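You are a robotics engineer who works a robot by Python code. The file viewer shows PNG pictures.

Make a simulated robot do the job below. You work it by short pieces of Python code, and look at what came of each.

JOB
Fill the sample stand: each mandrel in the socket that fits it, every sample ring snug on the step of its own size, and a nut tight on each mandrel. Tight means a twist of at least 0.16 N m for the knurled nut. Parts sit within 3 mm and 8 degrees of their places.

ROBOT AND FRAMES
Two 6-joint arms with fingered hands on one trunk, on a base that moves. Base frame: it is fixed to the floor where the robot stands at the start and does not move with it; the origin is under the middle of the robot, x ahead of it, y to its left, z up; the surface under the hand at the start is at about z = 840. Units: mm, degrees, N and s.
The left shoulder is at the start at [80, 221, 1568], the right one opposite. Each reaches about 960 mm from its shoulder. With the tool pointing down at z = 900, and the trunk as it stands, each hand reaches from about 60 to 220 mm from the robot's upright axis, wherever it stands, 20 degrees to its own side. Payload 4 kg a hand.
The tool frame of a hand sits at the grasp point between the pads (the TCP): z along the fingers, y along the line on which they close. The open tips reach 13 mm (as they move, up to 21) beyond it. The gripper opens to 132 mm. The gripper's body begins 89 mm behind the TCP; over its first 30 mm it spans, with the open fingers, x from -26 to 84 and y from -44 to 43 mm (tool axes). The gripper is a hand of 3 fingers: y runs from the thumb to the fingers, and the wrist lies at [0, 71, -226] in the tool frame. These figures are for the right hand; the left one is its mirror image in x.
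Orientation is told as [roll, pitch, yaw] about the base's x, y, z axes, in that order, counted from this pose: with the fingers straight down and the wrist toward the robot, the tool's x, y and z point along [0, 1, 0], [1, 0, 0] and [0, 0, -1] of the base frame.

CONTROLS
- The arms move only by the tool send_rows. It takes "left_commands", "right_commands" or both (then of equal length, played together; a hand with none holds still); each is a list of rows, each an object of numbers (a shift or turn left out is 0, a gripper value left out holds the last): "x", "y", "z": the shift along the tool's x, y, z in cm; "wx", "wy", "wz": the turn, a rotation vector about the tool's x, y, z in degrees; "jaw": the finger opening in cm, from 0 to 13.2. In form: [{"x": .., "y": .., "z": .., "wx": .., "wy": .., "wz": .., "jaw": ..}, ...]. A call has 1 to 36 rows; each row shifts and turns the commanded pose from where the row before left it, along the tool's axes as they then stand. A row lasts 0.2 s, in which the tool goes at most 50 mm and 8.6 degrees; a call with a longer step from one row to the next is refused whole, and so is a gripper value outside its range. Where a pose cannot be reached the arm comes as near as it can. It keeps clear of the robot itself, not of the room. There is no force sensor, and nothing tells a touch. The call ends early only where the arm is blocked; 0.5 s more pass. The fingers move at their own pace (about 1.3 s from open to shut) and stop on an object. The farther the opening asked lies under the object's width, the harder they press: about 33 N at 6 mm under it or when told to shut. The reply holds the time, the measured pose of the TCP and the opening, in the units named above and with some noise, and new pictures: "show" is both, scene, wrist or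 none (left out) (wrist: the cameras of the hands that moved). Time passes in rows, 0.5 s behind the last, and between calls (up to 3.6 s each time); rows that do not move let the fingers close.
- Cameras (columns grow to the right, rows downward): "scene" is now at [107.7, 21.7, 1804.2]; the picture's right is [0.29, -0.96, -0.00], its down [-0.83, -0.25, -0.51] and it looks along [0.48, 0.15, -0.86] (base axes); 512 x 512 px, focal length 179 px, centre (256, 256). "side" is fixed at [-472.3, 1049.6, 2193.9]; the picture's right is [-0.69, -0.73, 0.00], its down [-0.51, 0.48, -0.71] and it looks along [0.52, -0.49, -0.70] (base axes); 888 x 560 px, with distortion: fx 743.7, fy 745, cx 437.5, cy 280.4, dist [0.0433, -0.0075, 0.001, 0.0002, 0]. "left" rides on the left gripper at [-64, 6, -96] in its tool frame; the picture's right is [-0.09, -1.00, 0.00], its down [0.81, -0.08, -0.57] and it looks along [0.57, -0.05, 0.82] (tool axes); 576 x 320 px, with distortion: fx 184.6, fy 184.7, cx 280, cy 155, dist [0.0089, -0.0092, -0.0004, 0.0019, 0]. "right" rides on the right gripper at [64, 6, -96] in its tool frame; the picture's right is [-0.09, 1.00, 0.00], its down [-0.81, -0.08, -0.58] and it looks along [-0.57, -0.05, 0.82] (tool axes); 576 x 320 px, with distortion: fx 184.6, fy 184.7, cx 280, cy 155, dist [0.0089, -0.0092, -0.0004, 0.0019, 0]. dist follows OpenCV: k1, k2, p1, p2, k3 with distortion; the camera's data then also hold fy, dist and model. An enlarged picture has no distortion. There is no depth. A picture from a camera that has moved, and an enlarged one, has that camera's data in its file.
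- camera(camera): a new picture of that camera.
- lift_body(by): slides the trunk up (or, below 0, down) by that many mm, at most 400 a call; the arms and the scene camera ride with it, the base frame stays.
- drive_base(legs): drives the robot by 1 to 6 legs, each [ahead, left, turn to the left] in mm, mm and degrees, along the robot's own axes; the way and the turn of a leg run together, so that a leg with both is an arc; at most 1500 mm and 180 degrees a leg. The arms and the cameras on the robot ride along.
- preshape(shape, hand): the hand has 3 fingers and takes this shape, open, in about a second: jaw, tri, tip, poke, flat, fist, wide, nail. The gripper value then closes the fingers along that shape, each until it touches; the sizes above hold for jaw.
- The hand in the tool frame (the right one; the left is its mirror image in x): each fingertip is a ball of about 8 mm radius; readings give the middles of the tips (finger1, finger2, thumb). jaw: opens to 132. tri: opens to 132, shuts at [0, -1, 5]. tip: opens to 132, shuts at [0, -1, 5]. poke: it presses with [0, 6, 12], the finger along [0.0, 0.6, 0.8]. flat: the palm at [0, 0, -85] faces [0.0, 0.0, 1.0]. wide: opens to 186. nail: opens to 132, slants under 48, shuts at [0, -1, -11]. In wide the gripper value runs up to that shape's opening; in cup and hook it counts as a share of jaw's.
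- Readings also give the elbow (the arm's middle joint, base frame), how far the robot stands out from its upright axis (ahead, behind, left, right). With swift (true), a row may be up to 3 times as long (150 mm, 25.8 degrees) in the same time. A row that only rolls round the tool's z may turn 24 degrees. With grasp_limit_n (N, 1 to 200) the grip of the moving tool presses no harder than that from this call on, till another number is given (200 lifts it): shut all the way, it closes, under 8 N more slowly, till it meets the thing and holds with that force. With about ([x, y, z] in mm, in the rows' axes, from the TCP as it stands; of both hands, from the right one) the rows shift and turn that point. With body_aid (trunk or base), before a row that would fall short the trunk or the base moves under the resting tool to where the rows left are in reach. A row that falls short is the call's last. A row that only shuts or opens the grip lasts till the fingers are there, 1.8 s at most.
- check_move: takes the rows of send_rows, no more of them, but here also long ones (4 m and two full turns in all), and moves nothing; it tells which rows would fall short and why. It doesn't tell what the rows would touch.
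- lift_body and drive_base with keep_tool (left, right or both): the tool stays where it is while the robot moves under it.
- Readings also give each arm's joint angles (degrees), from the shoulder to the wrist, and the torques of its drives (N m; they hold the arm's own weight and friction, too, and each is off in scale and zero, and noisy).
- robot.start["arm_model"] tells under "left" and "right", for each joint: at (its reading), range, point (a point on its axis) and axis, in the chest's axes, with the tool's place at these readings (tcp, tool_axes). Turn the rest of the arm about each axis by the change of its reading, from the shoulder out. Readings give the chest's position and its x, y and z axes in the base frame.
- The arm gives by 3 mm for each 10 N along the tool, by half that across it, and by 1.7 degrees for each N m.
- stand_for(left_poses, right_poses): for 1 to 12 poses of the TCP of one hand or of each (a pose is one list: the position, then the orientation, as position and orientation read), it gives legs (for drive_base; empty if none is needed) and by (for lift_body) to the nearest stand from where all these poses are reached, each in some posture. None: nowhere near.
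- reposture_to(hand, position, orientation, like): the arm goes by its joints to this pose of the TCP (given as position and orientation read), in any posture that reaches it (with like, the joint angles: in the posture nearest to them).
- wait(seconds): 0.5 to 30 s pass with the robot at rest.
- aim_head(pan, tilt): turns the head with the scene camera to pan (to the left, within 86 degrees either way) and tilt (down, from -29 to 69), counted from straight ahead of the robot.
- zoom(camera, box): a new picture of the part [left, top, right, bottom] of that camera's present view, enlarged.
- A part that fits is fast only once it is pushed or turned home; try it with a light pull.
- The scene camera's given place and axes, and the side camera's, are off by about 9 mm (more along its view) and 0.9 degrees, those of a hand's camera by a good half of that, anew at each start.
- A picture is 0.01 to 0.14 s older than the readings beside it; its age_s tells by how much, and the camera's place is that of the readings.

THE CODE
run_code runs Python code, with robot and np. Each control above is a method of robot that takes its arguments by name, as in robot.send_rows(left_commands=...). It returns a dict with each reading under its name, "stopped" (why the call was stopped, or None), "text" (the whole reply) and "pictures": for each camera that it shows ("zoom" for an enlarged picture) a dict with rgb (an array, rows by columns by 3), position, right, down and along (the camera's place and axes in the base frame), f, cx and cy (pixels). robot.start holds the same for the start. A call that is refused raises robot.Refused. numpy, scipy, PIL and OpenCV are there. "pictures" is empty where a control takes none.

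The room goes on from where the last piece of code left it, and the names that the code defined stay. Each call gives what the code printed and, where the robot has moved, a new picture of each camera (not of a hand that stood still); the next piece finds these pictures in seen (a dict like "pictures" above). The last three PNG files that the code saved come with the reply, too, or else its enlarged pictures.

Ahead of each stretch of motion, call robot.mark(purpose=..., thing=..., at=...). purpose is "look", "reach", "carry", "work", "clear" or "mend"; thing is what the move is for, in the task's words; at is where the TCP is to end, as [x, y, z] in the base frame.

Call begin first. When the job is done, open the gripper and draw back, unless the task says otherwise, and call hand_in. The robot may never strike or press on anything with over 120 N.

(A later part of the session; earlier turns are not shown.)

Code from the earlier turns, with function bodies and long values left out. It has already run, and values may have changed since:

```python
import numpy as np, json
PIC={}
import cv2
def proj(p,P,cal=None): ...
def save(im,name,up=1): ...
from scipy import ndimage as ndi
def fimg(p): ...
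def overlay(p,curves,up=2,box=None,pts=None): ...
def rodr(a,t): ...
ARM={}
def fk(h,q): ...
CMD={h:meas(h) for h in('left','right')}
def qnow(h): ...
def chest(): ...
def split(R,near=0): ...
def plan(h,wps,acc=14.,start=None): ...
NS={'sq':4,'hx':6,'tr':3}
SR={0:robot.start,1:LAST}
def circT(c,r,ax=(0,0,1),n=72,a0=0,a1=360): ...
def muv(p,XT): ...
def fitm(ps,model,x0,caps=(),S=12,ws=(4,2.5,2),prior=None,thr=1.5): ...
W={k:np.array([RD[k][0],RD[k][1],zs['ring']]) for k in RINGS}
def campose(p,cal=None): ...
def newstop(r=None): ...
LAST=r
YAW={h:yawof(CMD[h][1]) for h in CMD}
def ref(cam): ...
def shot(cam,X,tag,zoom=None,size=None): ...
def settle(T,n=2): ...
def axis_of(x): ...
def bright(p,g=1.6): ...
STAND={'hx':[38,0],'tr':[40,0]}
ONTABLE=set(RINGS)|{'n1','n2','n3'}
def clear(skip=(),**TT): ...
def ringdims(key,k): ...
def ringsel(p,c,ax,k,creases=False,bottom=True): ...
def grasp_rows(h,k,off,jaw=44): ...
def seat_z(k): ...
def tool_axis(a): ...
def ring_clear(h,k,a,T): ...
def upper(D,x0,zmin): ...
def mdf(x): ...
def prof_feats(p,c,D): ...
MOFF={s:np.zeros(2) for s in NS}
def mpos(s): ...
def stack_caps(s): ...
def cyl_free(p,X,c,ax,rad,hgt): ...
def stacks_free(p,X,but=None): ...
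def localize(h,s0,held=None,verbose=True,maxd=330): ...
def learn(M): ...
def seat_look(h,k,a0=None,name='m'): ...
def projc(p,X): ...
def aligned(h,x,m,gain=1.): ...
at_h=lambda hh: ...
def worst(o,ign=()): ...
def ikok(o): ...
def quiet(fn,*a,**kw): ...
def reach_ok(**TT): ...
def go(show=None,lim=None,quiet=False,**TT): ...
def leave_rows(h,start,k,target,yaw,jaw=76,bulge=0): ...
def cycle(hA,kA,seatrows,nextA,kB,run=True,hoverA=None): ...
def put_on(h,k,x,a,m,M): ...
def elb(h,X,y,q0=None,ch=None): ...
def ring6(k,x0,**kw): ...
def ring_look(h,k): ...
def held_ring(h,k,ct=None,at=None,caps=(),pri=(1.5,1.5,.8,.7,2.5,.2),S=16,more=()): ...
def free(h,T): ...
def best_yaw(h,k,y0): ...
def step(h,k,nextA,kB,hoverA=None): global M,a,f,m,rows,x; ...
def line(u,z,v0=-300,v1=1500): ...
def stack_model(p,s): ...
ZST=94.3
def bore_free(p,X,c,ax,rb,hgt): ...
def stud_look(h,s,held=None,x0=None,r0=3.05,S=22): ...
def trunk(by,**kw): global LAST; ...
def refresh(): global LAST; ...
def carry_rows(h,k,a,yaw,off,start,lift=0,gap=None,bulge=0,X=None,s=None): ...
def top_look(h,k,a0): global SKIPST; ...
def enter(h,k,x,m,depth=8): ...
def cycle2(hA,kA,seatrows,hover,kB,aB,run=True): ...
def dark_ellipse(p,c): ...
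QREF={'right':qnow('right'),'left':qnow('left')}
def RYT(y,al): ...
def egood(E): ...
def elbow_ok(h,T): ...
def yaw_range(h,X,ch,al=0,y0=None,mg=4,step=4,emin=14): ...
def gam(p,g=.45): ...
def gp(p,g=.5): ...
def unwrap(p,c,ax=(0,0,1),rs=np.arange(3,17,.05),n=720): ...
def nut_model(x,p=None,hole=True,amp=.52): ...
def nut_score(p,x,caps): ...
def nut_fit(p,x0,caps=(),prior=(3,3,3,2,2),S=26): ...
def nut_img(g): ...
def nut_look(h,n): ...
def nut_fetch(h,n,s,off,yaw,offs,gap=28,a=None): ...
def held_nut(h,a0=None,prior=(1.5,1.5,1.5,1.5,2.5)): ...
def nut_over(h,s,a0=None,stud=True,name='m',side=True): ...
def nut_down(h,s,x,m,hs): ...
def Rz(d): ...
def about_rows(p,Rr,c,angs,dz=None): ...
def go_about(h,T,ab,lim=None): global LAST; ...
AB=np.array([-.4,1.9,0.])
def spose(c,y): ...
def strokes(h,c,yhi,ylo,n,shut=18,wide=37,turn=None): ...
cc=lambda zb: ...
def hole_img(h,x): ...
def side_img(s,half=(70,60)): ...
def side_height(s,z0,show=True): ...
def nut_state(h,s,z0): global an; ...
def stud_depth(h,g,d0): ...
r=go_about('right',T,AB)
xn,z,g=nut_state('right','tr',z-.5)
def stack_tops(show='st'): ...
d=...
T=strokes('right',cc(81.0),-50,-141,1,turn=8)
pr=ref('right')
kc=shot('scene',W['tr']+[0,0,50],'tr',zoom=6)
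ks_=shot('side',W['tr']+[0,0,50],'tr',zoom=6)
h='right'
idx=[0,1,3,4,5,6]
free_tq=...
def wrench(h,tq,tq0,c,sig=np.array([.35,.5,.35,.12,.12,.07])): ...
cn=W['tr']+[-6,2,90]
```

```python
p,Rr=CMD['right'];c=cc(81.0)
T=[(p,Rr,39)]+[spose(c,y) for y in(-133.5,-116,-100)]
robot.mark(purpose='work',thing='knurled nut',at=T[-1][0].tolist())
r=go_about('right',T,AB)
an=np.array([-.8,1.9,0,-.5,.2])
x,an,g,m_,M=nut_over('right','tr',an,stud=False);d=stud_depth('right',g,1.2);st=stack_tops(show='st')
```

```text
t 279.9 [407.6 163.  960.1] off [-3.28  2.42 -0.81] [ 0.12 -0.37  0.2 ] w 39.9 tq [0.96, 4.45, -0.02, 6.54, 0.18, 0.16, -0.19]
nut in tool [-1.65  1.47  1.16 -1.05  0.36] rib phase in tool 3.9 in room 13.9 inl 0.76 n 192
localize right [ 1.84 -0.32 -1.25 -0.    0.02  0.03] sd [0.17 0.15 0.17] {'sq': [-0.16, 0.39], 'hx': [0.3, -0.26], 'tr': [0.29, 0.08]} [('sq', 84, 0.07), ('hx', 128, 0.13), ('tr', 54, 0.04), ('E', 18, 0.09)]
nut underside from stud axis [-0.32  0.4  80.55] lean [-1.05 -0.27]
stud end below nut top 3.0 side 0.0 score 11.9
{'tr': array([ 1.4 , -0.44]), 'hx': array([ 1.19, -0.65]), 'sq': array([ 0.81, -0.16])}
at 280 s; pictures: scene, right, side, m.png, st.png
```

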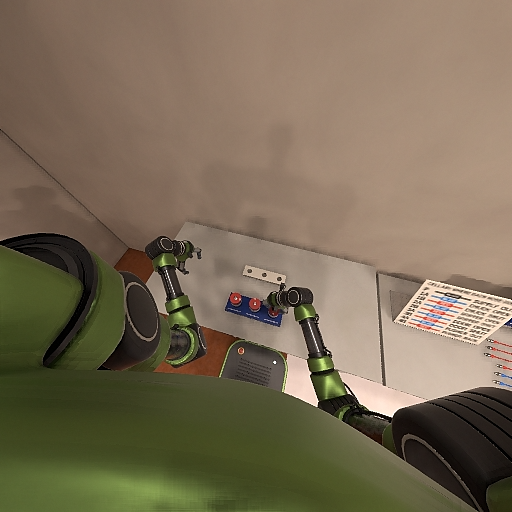

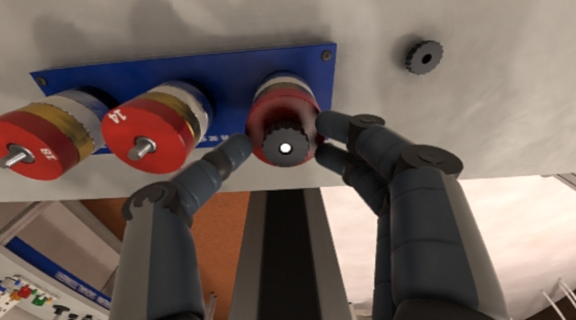

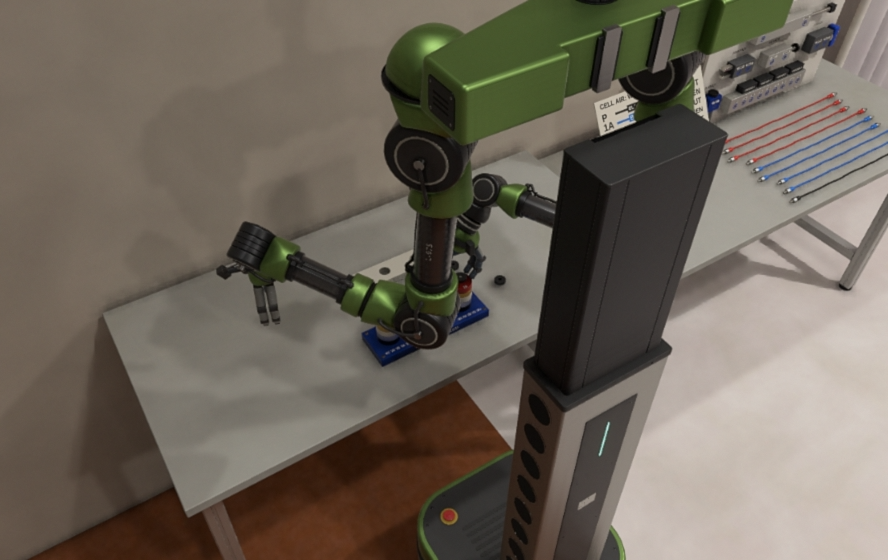

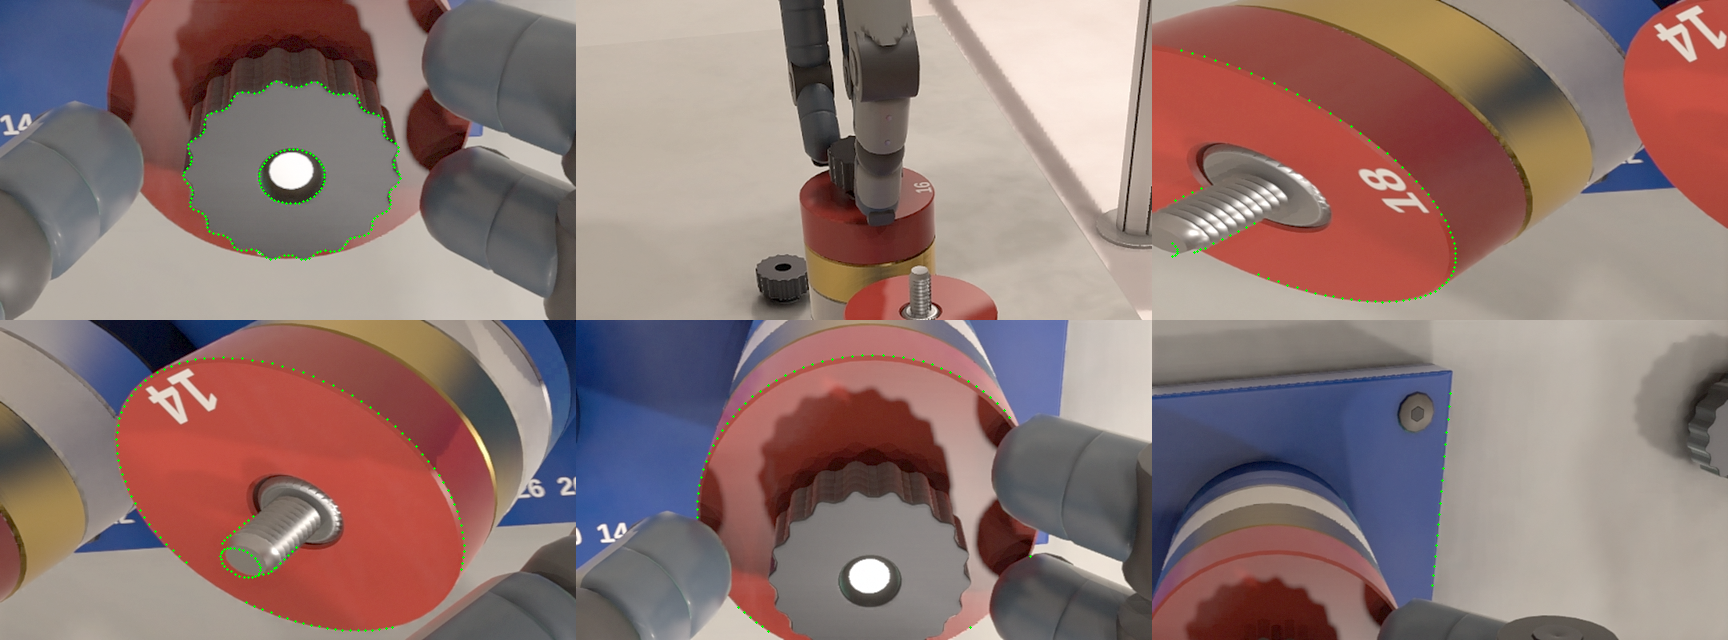

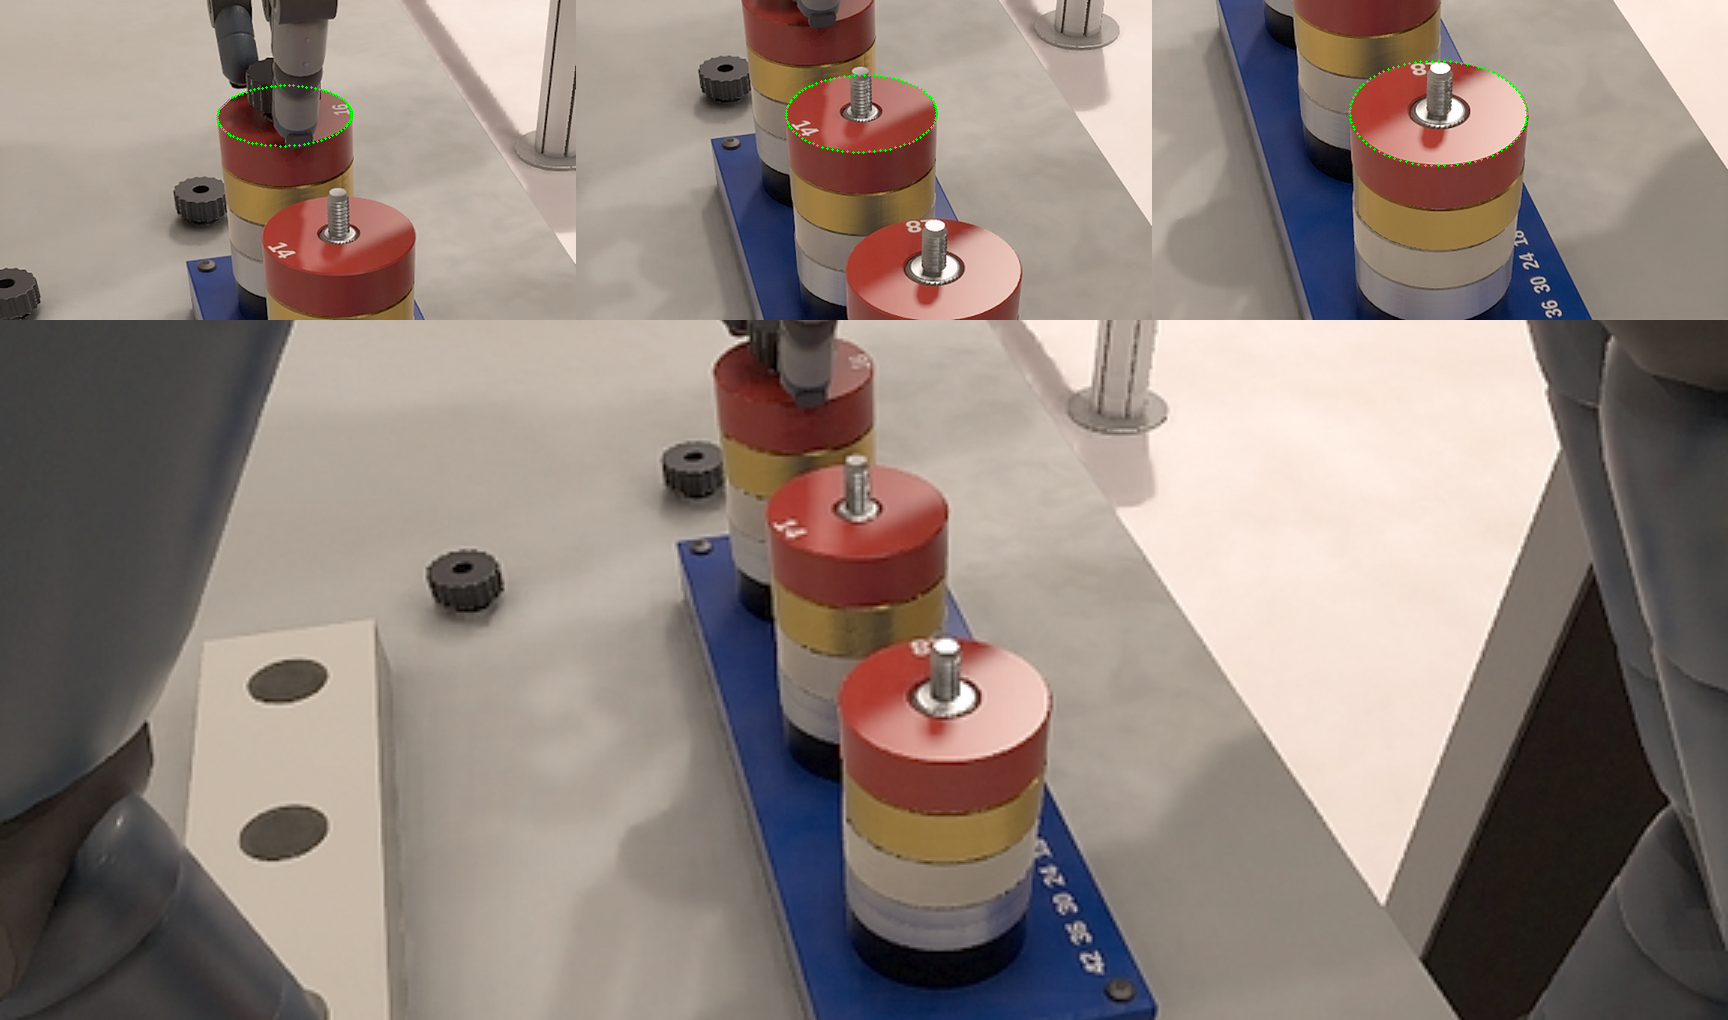

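```python
def readings(n=4,h='right'):
    global LAST
    tq=[LAST[h+'_joint torques']];yw=[LAST[h+'_orientation'][2]]
    for i in range(n):
        r=robot.wait(seconds=.5);tq.append(r[h+'_joint torques']);yw.append(r[h+'_orientation'][2])
    LAST=r;newstop();tq=np.array(tq);print(tq,np.array(yw)-YAW[h]);return tq.mean(0)
TQF=readings(2)
p,Rr=CMD['right'];c=p+Rr@AB+Rr@np.array([an[0]-1.3,an[1]-1.9,1.0])
T=[spose(c,-100),spose(c,-100)[:2]+(10,)]+[spose(c,y) for y in(-105,-111,-117,-122)]
r=go_about('right',T,AB,lim=200);print(r['right_fingertips'])
xn,an,g=held_nut('right',np.r_[0,1.9,0,-.5,.2],prior=(3,2,1.5,1.5,2.5));save(nut_img(g),'nut');print(wrench('right',r['right_joint torques'],TQF,W['tr']+[0,0,90]));st=stack_tops()
```

```text
[[ 0.96  4.45 -0.02  6.54  0.18  0.16 -0.19]
 [ 0.3   4.33 -0.13  6.82  0.08  0.24 -0.11]
 [ 0.76  4.19 -0.24  6.47  0.12  0.1  -0.13]] [0.2 0.2 0.2]
t 283.1 [404.5 164.6 958.5] off [-4.16  3.48 -1.43] [-0.3  -0.38  0.9 ] w 23.3 tq [2.15, 4.25, -0.12, 8.18, -0.84, 1.24, -0.25]
[[12.1, 20.8, 4.2], [-12.1, 12.4, 3.2], [0.3, -16.3, 1.9]]
nut in tool [ 5.09  2.37 -0.29 -0.03  0.66] rib phase in tool 3.2 in room 12.0 inl 0.71 n 181
(array([ 2.47, -3.14,  1.39,  0.  , -0.25, -0.52]), array([0.77, 0.75, 1.1 , 0.14, 0.14, 0.1 ]))
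{'tr': array([0.3, 0.1]), 'hx': array([ 1.01, -0.37]), 'sq': array([ 0.56, -0.39])}
at 283 s; pictures: scene, right, side, nut.png, st.png
```

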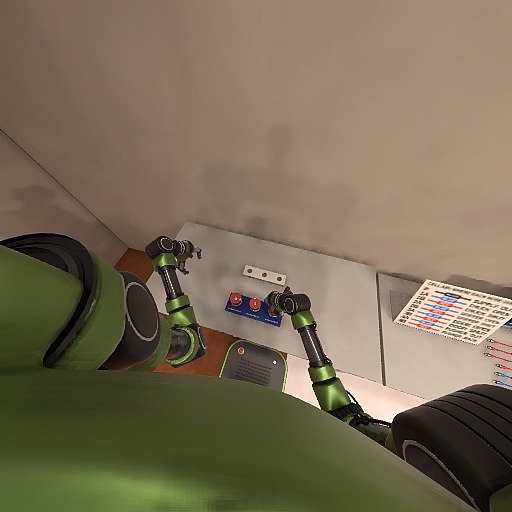

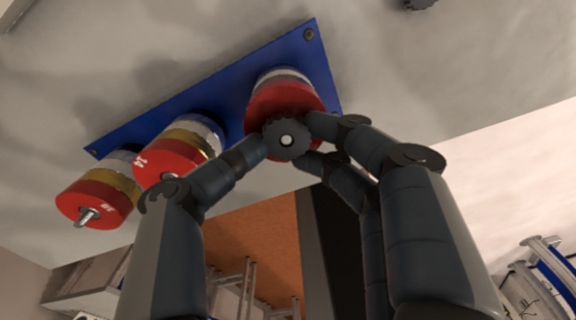

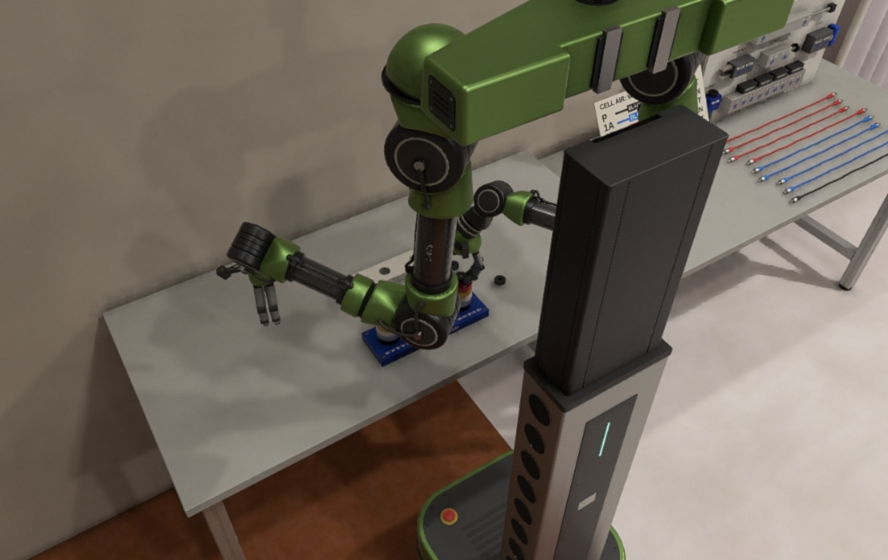

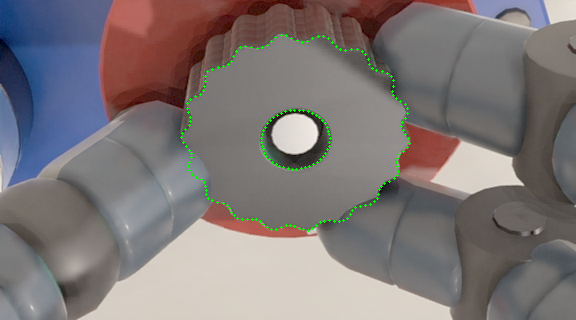

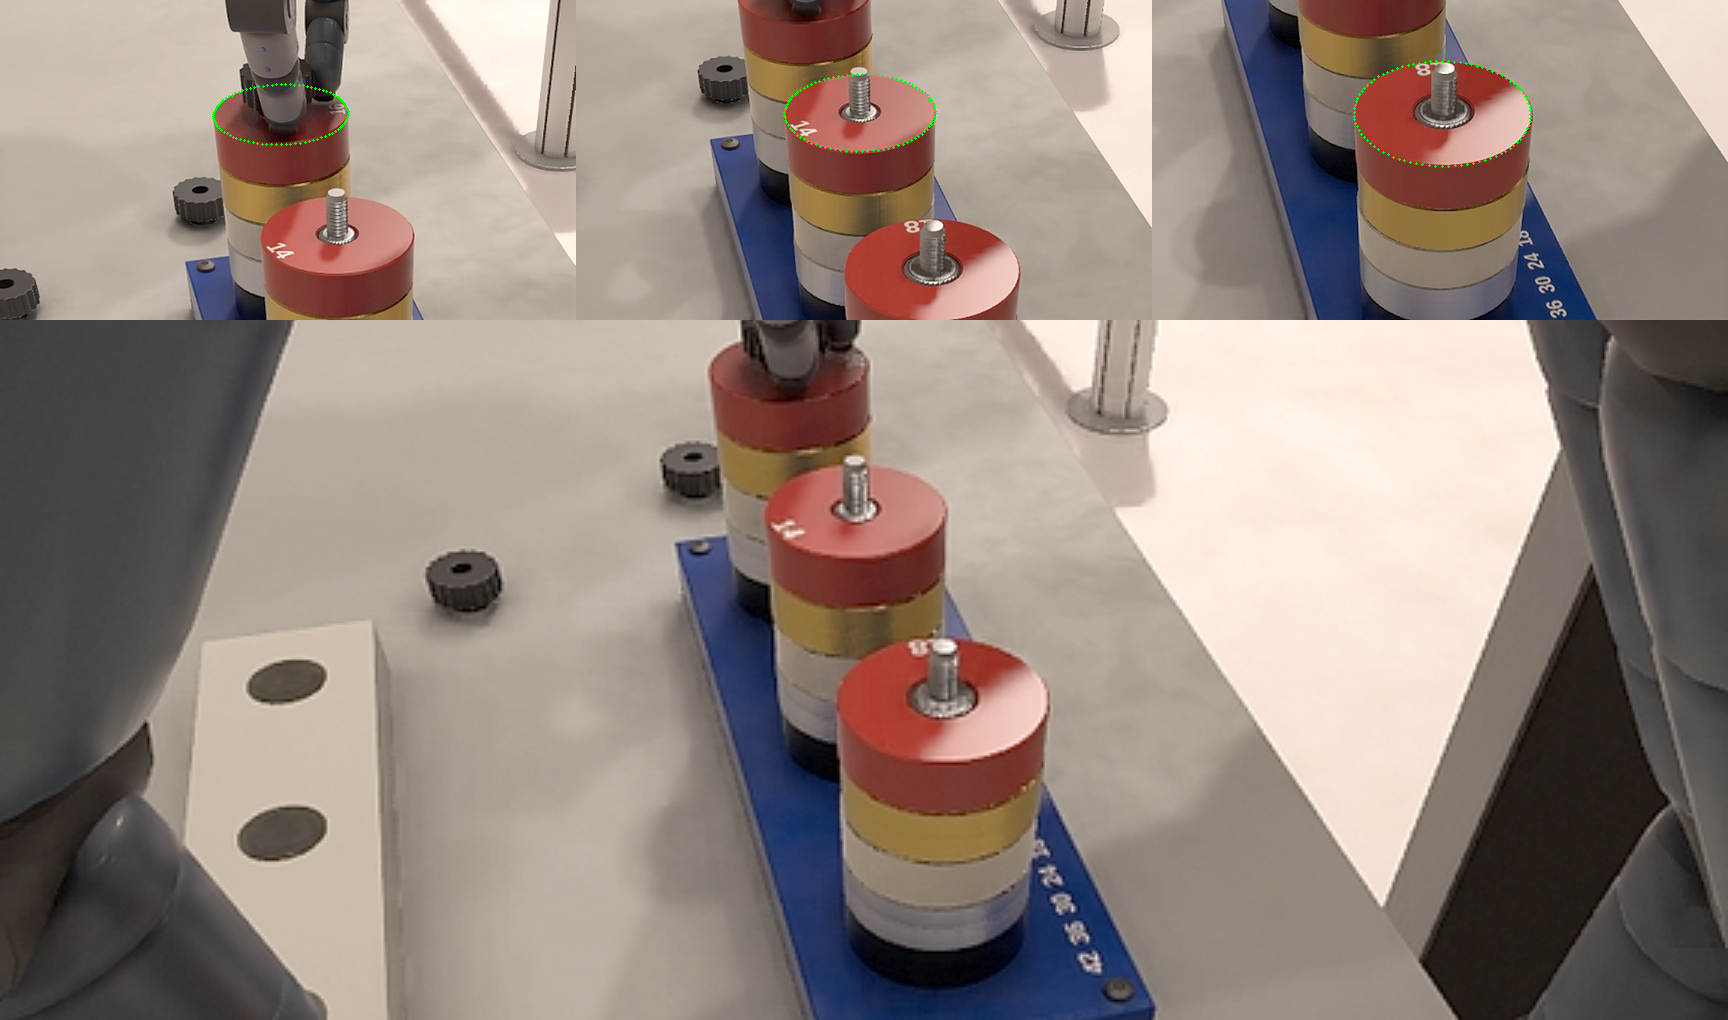

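```python
TQL=readings(2)
ref122=np.array([.4,3.9,-.1,7.4,0,.5,-.17])
print(wrench('right',TQL,ref122,W['tr']+[0,0,90]))
# gravity model from all free readings of the right arm
def regress(h,q):
    m=ARM[h];Rr=np.eye(3);Rs=[]
    _,_,pts,axs=fk(h,q)
    for i in range(6): Rr=Rr@rodr(m['ax'][i],np.radians(q[i]-m['at'][i]));Rs.append(Rr)
    G=np.array([0,0,9.81]);Y=np.zeros((6,24))
    for j in range(6):
        for l in range(j,6):
            Y[j,4*l]=axs[j]@np.cross((pts[l]-pts[j])/1000,G);Y[j,4*l+1:4*l+4]=[axs[j]@np.cross(Rs[l][:,k],G) for k in range(3)]
    return Y
D=[];seen_t=set()
for rr in SR.values():
    if rr['t'] in seen_t or rr['t']>203.2: continue
    seen_t.add(rr['t']);D.append((np.array(rr['right_joint angles'])[idx],np.array(rr['right_joint torques'])[idx],rr['t']))
Ys=np.array([regress('right',q) for q,_,_ in D]);Ts=np.array([t for _,t,_ in D]);sg=np.array([.4,.6,.4,.15,.15,.08]);w=np.ones_like(Ts)
for it in range(6):
    Aa=np.concatenate([Ys,np.tile(np.eye(6),(len(D),1,1))],2)*(w/sg)[...,None];Aa=Aa.reshape(-1,30)
    GP=np.linalg.solve(Aa.T@Aa+1e-3*np.eye(30),Aa.T@(Ts*w/sg).ravel());res=Ts-(Ys@GP[:24]+GP[24:]);w=1/np.sqrt(1+(res/sg)**2)
print(len(D),'median abs residual',np.median(abs(res),0),'zero',GP[24:])
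def tq_free(h='right'): o=np.zeros(7);o[idx]=regress(h,qnow(h))@GP[:24]+GP[24:];return o
print(tq_free(),wrench('right',TQL,tq_free(),W['tr']+[0,0,90]))
```

```text
[[ 2.15  4.25 -0.12  8.18 -0.84  1.24 -0.25]
 [ 2.2   4.88 -0.58  8.35 -0.77  1.24 -0.21]
 [ 3.09  4.38 -0.1   7.91 -0.79  1.08 -0.25]] [0.9 0.9 0.8]
(array([ 2.47, -3.39,  0.74,  0.08, -0.04, -0.4 ]), array([0.77, 0.75, 1.1 , 0.14, 0.14, 0.1 ]))
63 median abs residual [0.28 0.32 0.28 0.05 0.07 0.03] zero [  0.6   -9.67 -11.08  -1.24  -0.07  -0.17]
[ 0.64  3.55  0.    7.3   0.05  0.4  -0.15] (array([ 2.89, -3.03,  0.65,  0.03, -0.05, -0.42]), array([0.77, 0.75, 1.1 , 0.14, 0.14, 0.1 ]))
at 284 s; pictures: scene, side
```

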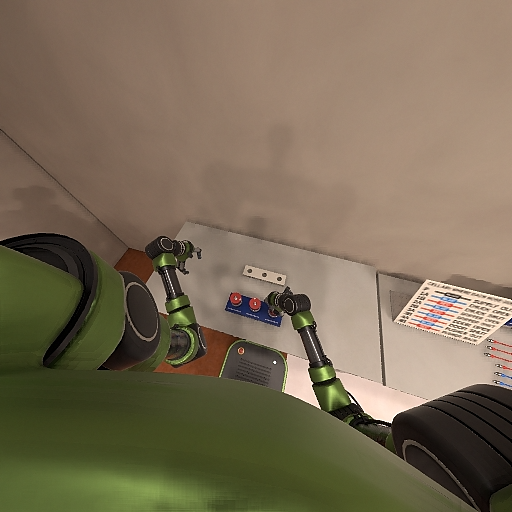

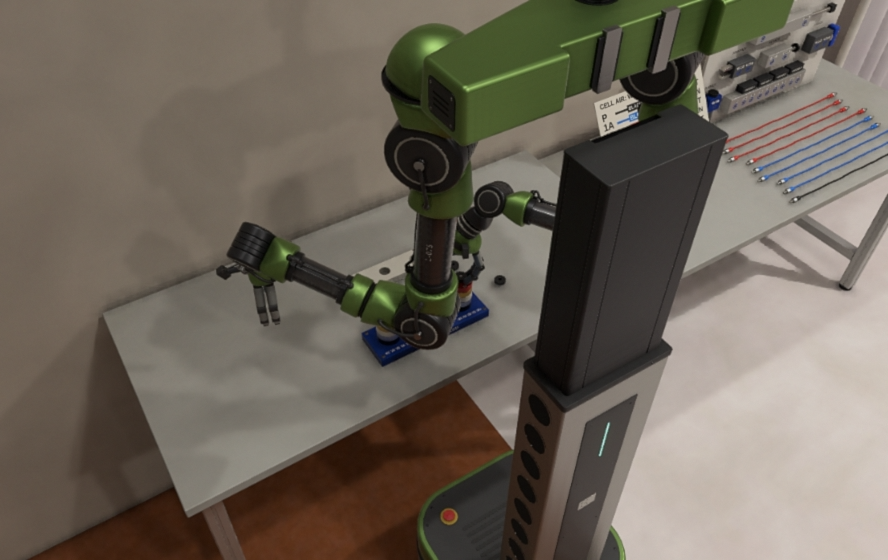

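```python
def stud_depth(h,g,d0,span=2.5):
    x=g['x'];ax=axis_of(x);p=gp(PIC[shot(h,x[:3],'hole',zoom=6)],.6);c=x[:3].copy()
    f_=cv2.GaussianBlur(fimg(p),(0,0),.8).mean(2);o=campose(p)[0];e=np.cross(ax,o-c);e/=np.linalg.norm(e)
    def sc(d,sd,r_):
        cs=c-d*ax+sd*e;X,T=circT(cs,r_,ax,n=40);ok=bore_free(p,X,c,ax,4.15,0) if d>0 else np.ones(40,bool)
        if ok.sum()<10: return -99
        uv,nr=muv(p,(X,T));cu=proj(p,cs[None])[0];nr*=np.sign(((uv-cu)*nr).sum(1))[:,None];s=lambda q:ndi.map_coordinates(f_,[(uv+q*nr)[:,1],(uv+q*nr)[:,0]],order=1)
        return float(np.mean((s(-1.5)-s(1.5))[ok]))
    b=max((sc(d,sd,r_),d,sd,r_) for d in np.arange(d0-span,d0+span,.2) for sd in(-.4,-.2,0,.2,.4) for r_ in((2.95,3.1,3.25) if d<2.6 else (2.97,)))
    b=max((sc(d,sd,r_),d,sd,r_) for d in b[1]+np.arange(-.25,.26,.025) for sd in b[2]+np.array([-.1,0,.1]) for r_ in(b[3]+np.array([-.07,0,.07]) if b[1]<2.6 else [2.97]))
    print('stud end below nut top %.2f side %.2f r %.2f score %.0f'%(b[1],b[2],b[3],b[0]));return float(b[1])
xn,an,g=held_nut('right',an);DT=[stud_depth('right',g,1.5)]
def nut_leave(h,n,yaw,off):
    p,Rr=CMD[h];T=[(p,Rr,50)];tgt=W[n]+[0,0,40]-off;d=(tgt-p)*[1,1,0];L=np.linalg.norm(d);u=d/L;y0=split(Rr,YAW[h])[0]
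    near=[q for q in np.arange(0,L,5.) if min(np.linalg.norm((p+u*q-W[m])[:2]) for m in NS)<85];s1=min(max(near[-1],L*.35),L-1)
    return T+settle(plan(h,[dict(p=np.r_[p[:2],992],v=35,b=14),dict(p=np.r_[(p+u*s1)[:2],992],yaw=y0+(yaw-y0)*s1/L,tilt=(0,0),b=35),dict(p=tgt,yaw=yaw,tilt=(0,0))]),1),tgt
T,tgt=nut_leave('right','n2',-100,np.array([-1.5,1.5,-.7]));o=clear([('right','tr')],right=T);print(free('right',T))
assert worst(o,[])>7 and ikok(o)
robot.mark(purpose='reach',thing='second knurled nut',at=tgt.tolist())
r=go(right=T,lim=18);newstop();off,g=nut_look('right','n2');save(nut_img(g),'nut');st=stack_tops()
```

```text
nut in tool [ 5.17  2.33 -0.28  0.32  0.95] rib phase in tool 3.5 in room 12.2 inl 0.68 n 178
stud end below nut top 1.60 side 0.10 r 3.10 score 103
10 rows {'right ik': (np.float64(0.0), np.float64(30.6)), 'r-hx': (34.4, 0), 'r-parts': (31.0, 9), 'r-stand': (53.6, 9)}
True
t 287.3 right [404.5  18.8 893.2] off [-2.48  1.34 -1.3 ] [-0.25 -0.26  0.1 ] w 50.3
n2 seen at [-0.67 -0.55 -1.43] inl 0.77 dz 1.01 1.08
{'tr': array([ 1.02, -0.7 ]), 'hx': array([ 0.86, -0.4 ]), 'sq': array([ 0.78, -0.18])}
at 287 s; pictures: scene, right, side, nut.png, st.png
```

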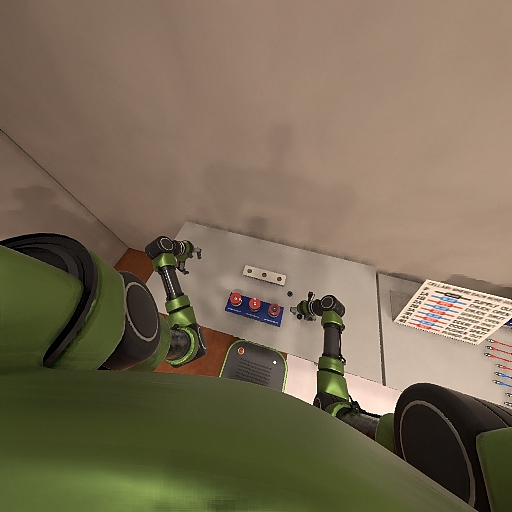

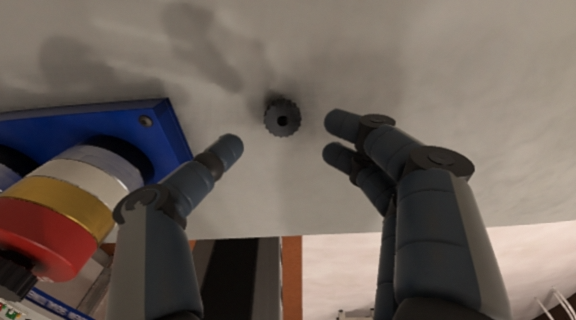

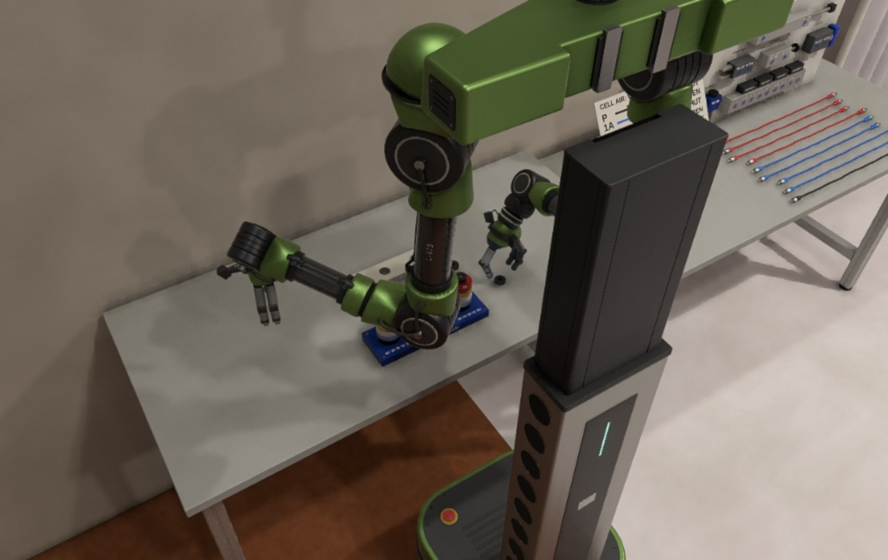

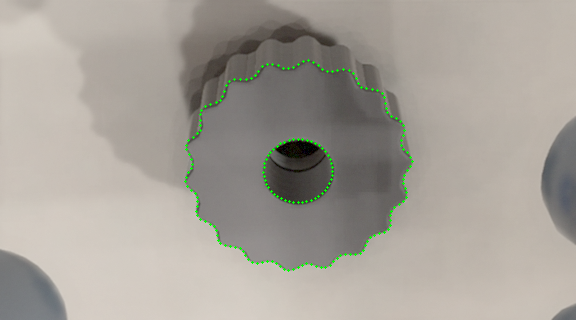

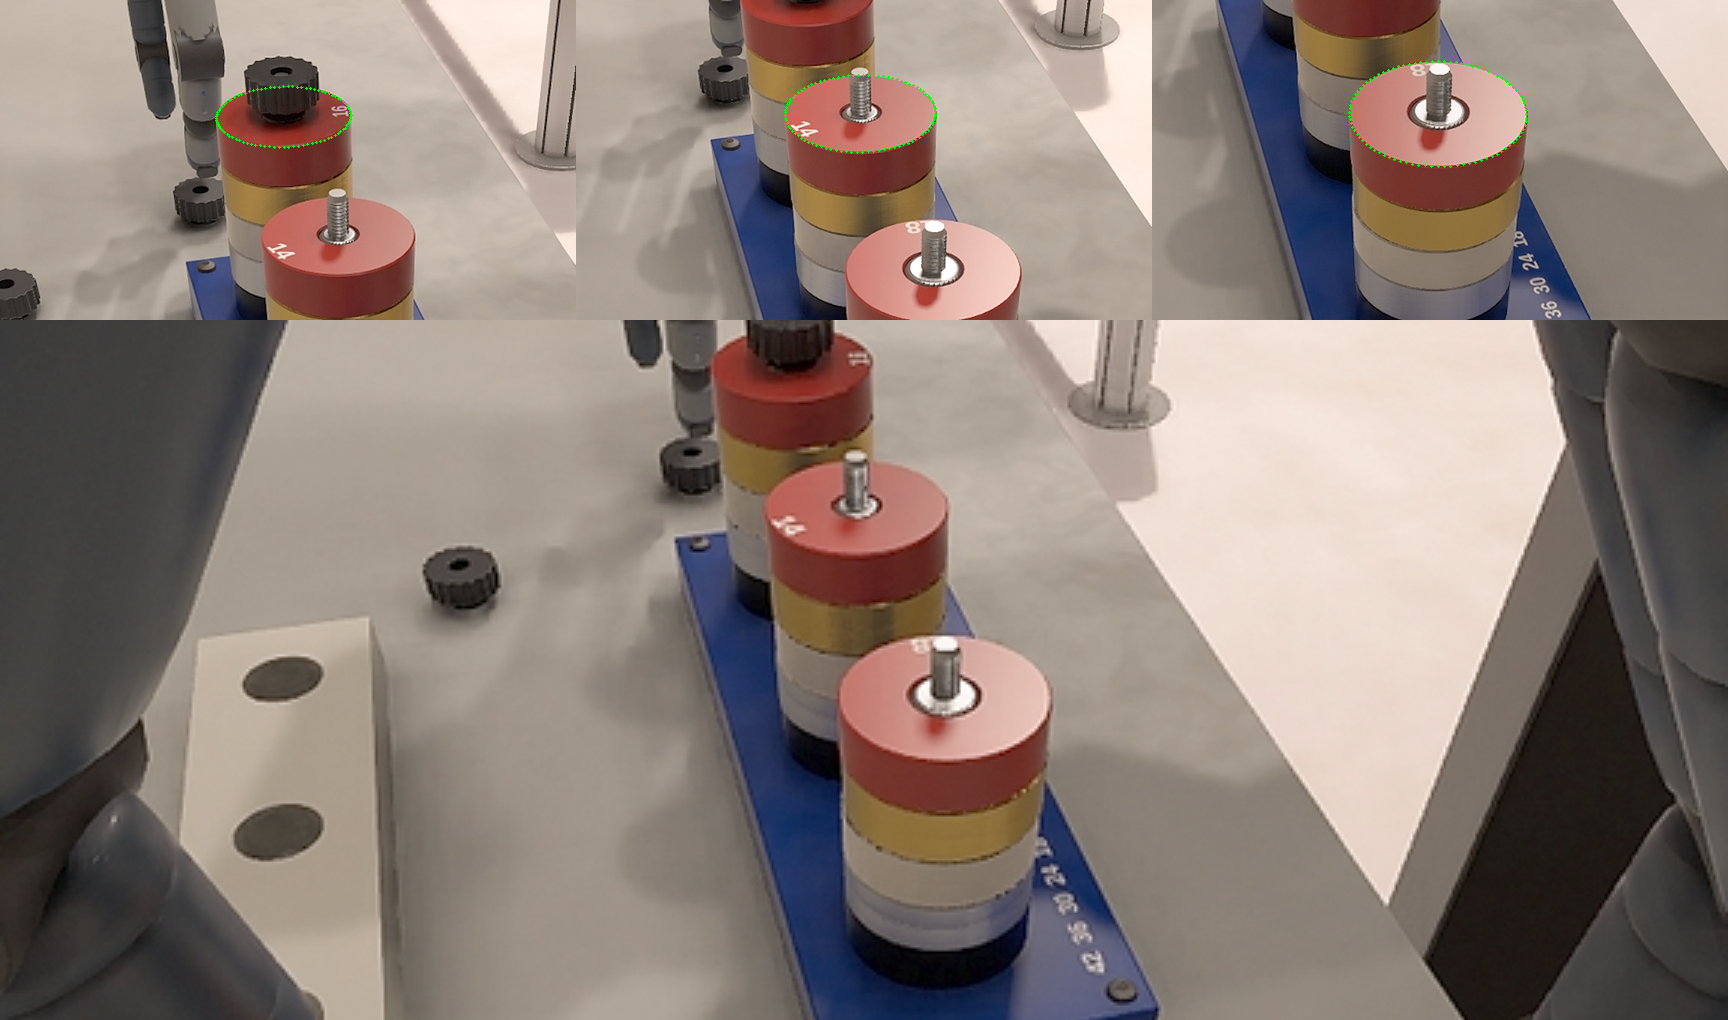

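```python
c0,A_=chest();QREF['right']=qnow('right')
for s in('hx','sq'):
    for z_ in(96,100,138): print(s,z_,yaw_range('right',W[s]+[0,0,z_],(c0,A_),mg=5,step=1)[:2])
yh=yaw_range('right',W['hx']+[0,0,139],(c0,A_),mg=7,step=1)[1]
AN=np.array([-.7,2.1,.5,-.1,1.7])
Tg,Tc,gg,p=nut_fetch('right','n2','hx',off,yh,np.array([-2.2,1.4,-1.]),a=AN);T=Tg+settle(Tc)
o=clear([('right','n2')],right=T);assert worst(o,[])>12 and ikok(o) and free('right',T)
robot.mark(purpose='carry',thing='second knurled nut',at=p.tolist())
r=go(right=T,lim=18);newstop();ONTABLE.discard('n2');assert 21<r['right_gripper_width']<28
x,an,g,m,M=nut_over('right','hx',AN)
```

```text
hx 96 (-133, -29)
hx 100 (-133, -30)
hx 138 (-133, -40)
sq 96 (-125, -7)
sq 100 (-125, -9)
sq 138 (-125, -23)
21 rows {'right ik': (np.float64(0.0), np.float64(8.0)), 'r-hx': (30.7, 17), 'r-tr': (30.0, 14), 'r-stand': (35.2, 4)}
t 292.6 right [ 423.1  260.9 1000.6] off [-4.05  2.21 -0.35] [-0.07 -0.21  0.2 ] w 23.7
nut in tool [-0.99  1.77  0.84 -0.84  1.49] rib phase in tool 13.5 in room 19.6 inl 0.85 n 184
localize right [ 0.84 -1.27 -0.95 -0.1  -0.07 -0.  ] sd [0.16 0.17 0.26] {'sq': [-0.11, 0.41], 'hx': [0.28, -0.08], 'tr': [0.63, -0.25]} [('sq', 52, 0.03), ('hx', 72, 0.09), ('tr', 25, 0.06), ('E', 34, 0.15), ('E', 12, 0.12)]
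stud hx at [0.75 2.25] r 2.86 inl 0.72 n 40
nut underside from stud axis [ -1.23  -2.2  120.85] lean [-0.97 -0.41]
at 293 s; pictures: scene, right, side, m.png
```

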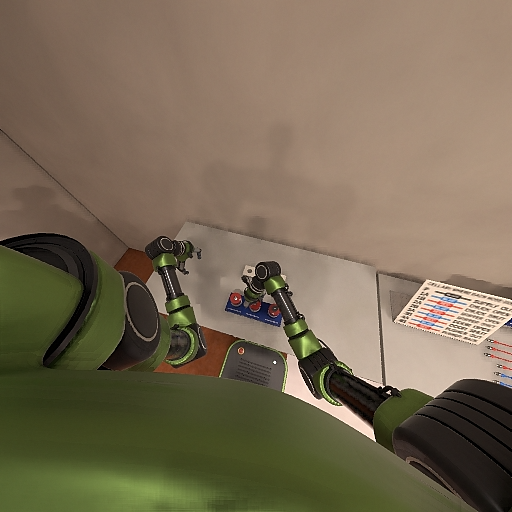

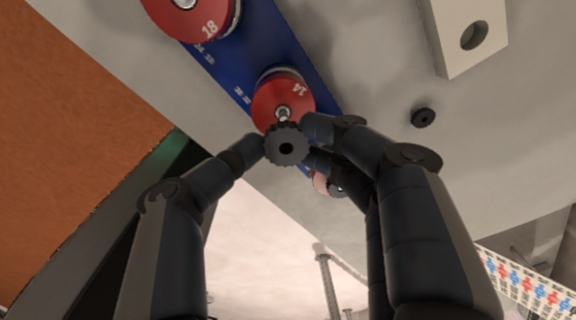

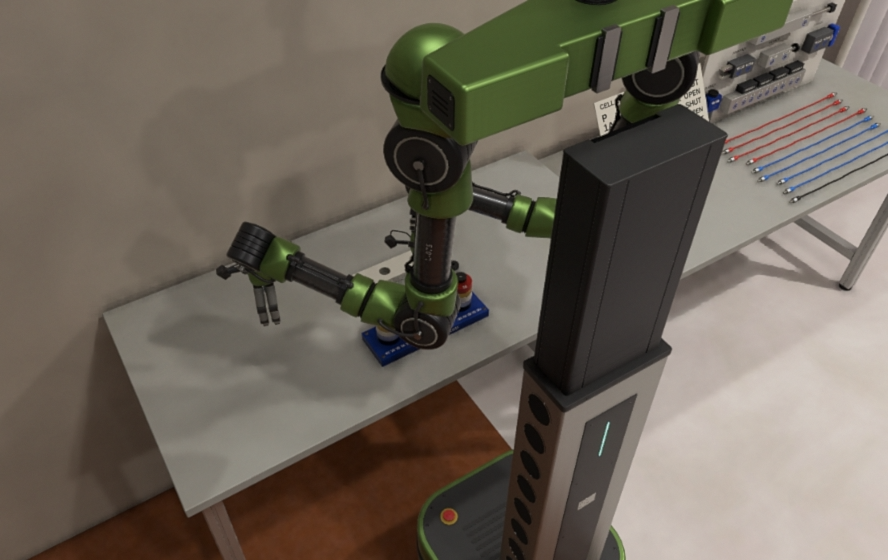

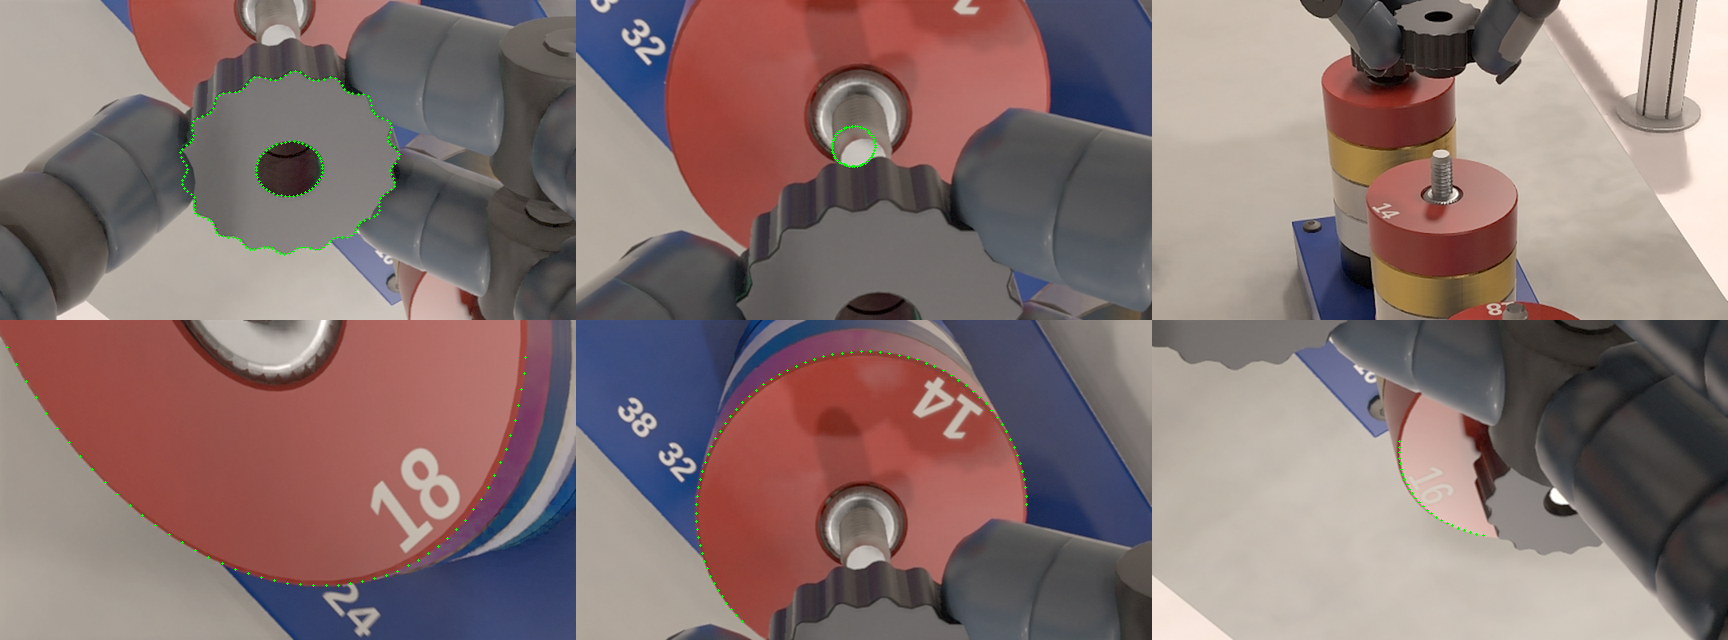

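```python
def stud_arc(h,s,x,M):
    c=W[s]+np.r_[M.get(s,MOFF[s]),ZST-.5];p=PIC[shot(h,c,'stud'+s,zoom=6)]
    X,T=circT(c,2.97,n=48);ok=cyl_free(p,X,x[:3],axis_of(x),15.5,10.2)
    md=lambda q,p:tuple(v[ok] for v in circT(np.r_[q[:2],c[2]],2.97,n=48))
    g=fitm(p,md,c[:2],(),S=6,prior=np.array([1,1]));q=g['x']
    md2=lambda q,p:circT(np.r_[q[:2],W[s][2]+79.1],STAND[s][0]/2-12+.75,n=48)
    g2=fitm(p,md2,c[:2],(),S=5,prior=np.array([1,1]))
    print('stud',q-W[s][:2],g['inl'].round(2),g['n'],'ring bore',g2['x']-W[s][:2],g2['inl'].round(2),'stack',M.get(s))
    return np.r_[q,W[s][2]],overlay(bright(p),[md(q,p)[0],md2(g2['x'],p)[0]],3,box=(180,40,400,200))
m2,im=stud_arc('right','hx',x,M);save(im,'stud');print(x[:3]-14*axis_of(x)-m2)
```

```text
stud [ 0.08 -0.11] 1.0 19 ring bore [0.19 0.04] 0.93 stack [ 0.28 -0.08]
[ -0.55   0.16 120.85]
at 293 s; pictures: stud.png
```

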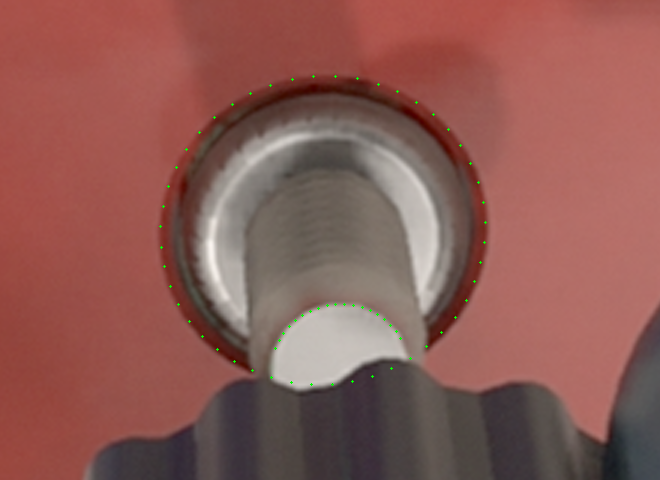

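```python
r=nut_down('right','hx',x,m2,[117,109.5,102.5,98,95.5,93.5,91.3,89])
print(r['right_joint torques'],tq_free())
x,an,g,m_,M=nut_over('right','hx',an,stud=False)
```

```text
t 294.7 right [424.6 259.1 968.4] off [-3.35  0.46 -0.7 ] [-0.16 -0.7   0.08] w 23.7
[0.28, 10.87, -0.01, 6.42, 0.12, -0.09, -0.18] [ 0.7  10.29  0.    6.68  0.14 -0.16 -0.14]
nut in tool [-1.09  1.65  1.01 -0.83  1.3 ] rib phase in tool 13.3 in room 19.5 inl 0.9 n 183
localize right [-0.06 -0.23 -1.09  0.08 -0.1  -0.04] sd [0.15 0.15 0.23] {'sq': [-0.06, 0.34], 'hx': [0.26, -0.04], 'tr': [0.52, -0.33]} [('sq', 48, 0.02), ('hx', 53, 0.07), ('tr', 38, 0.06), ('E', 30, 0.02), ('E', 19, 0.04)]
nut underside from stud axis [-0.95 -1.01 88.98] lean [-0.47  0.3 ]
at 295 s; pictures: scene, right, side, m.png
```

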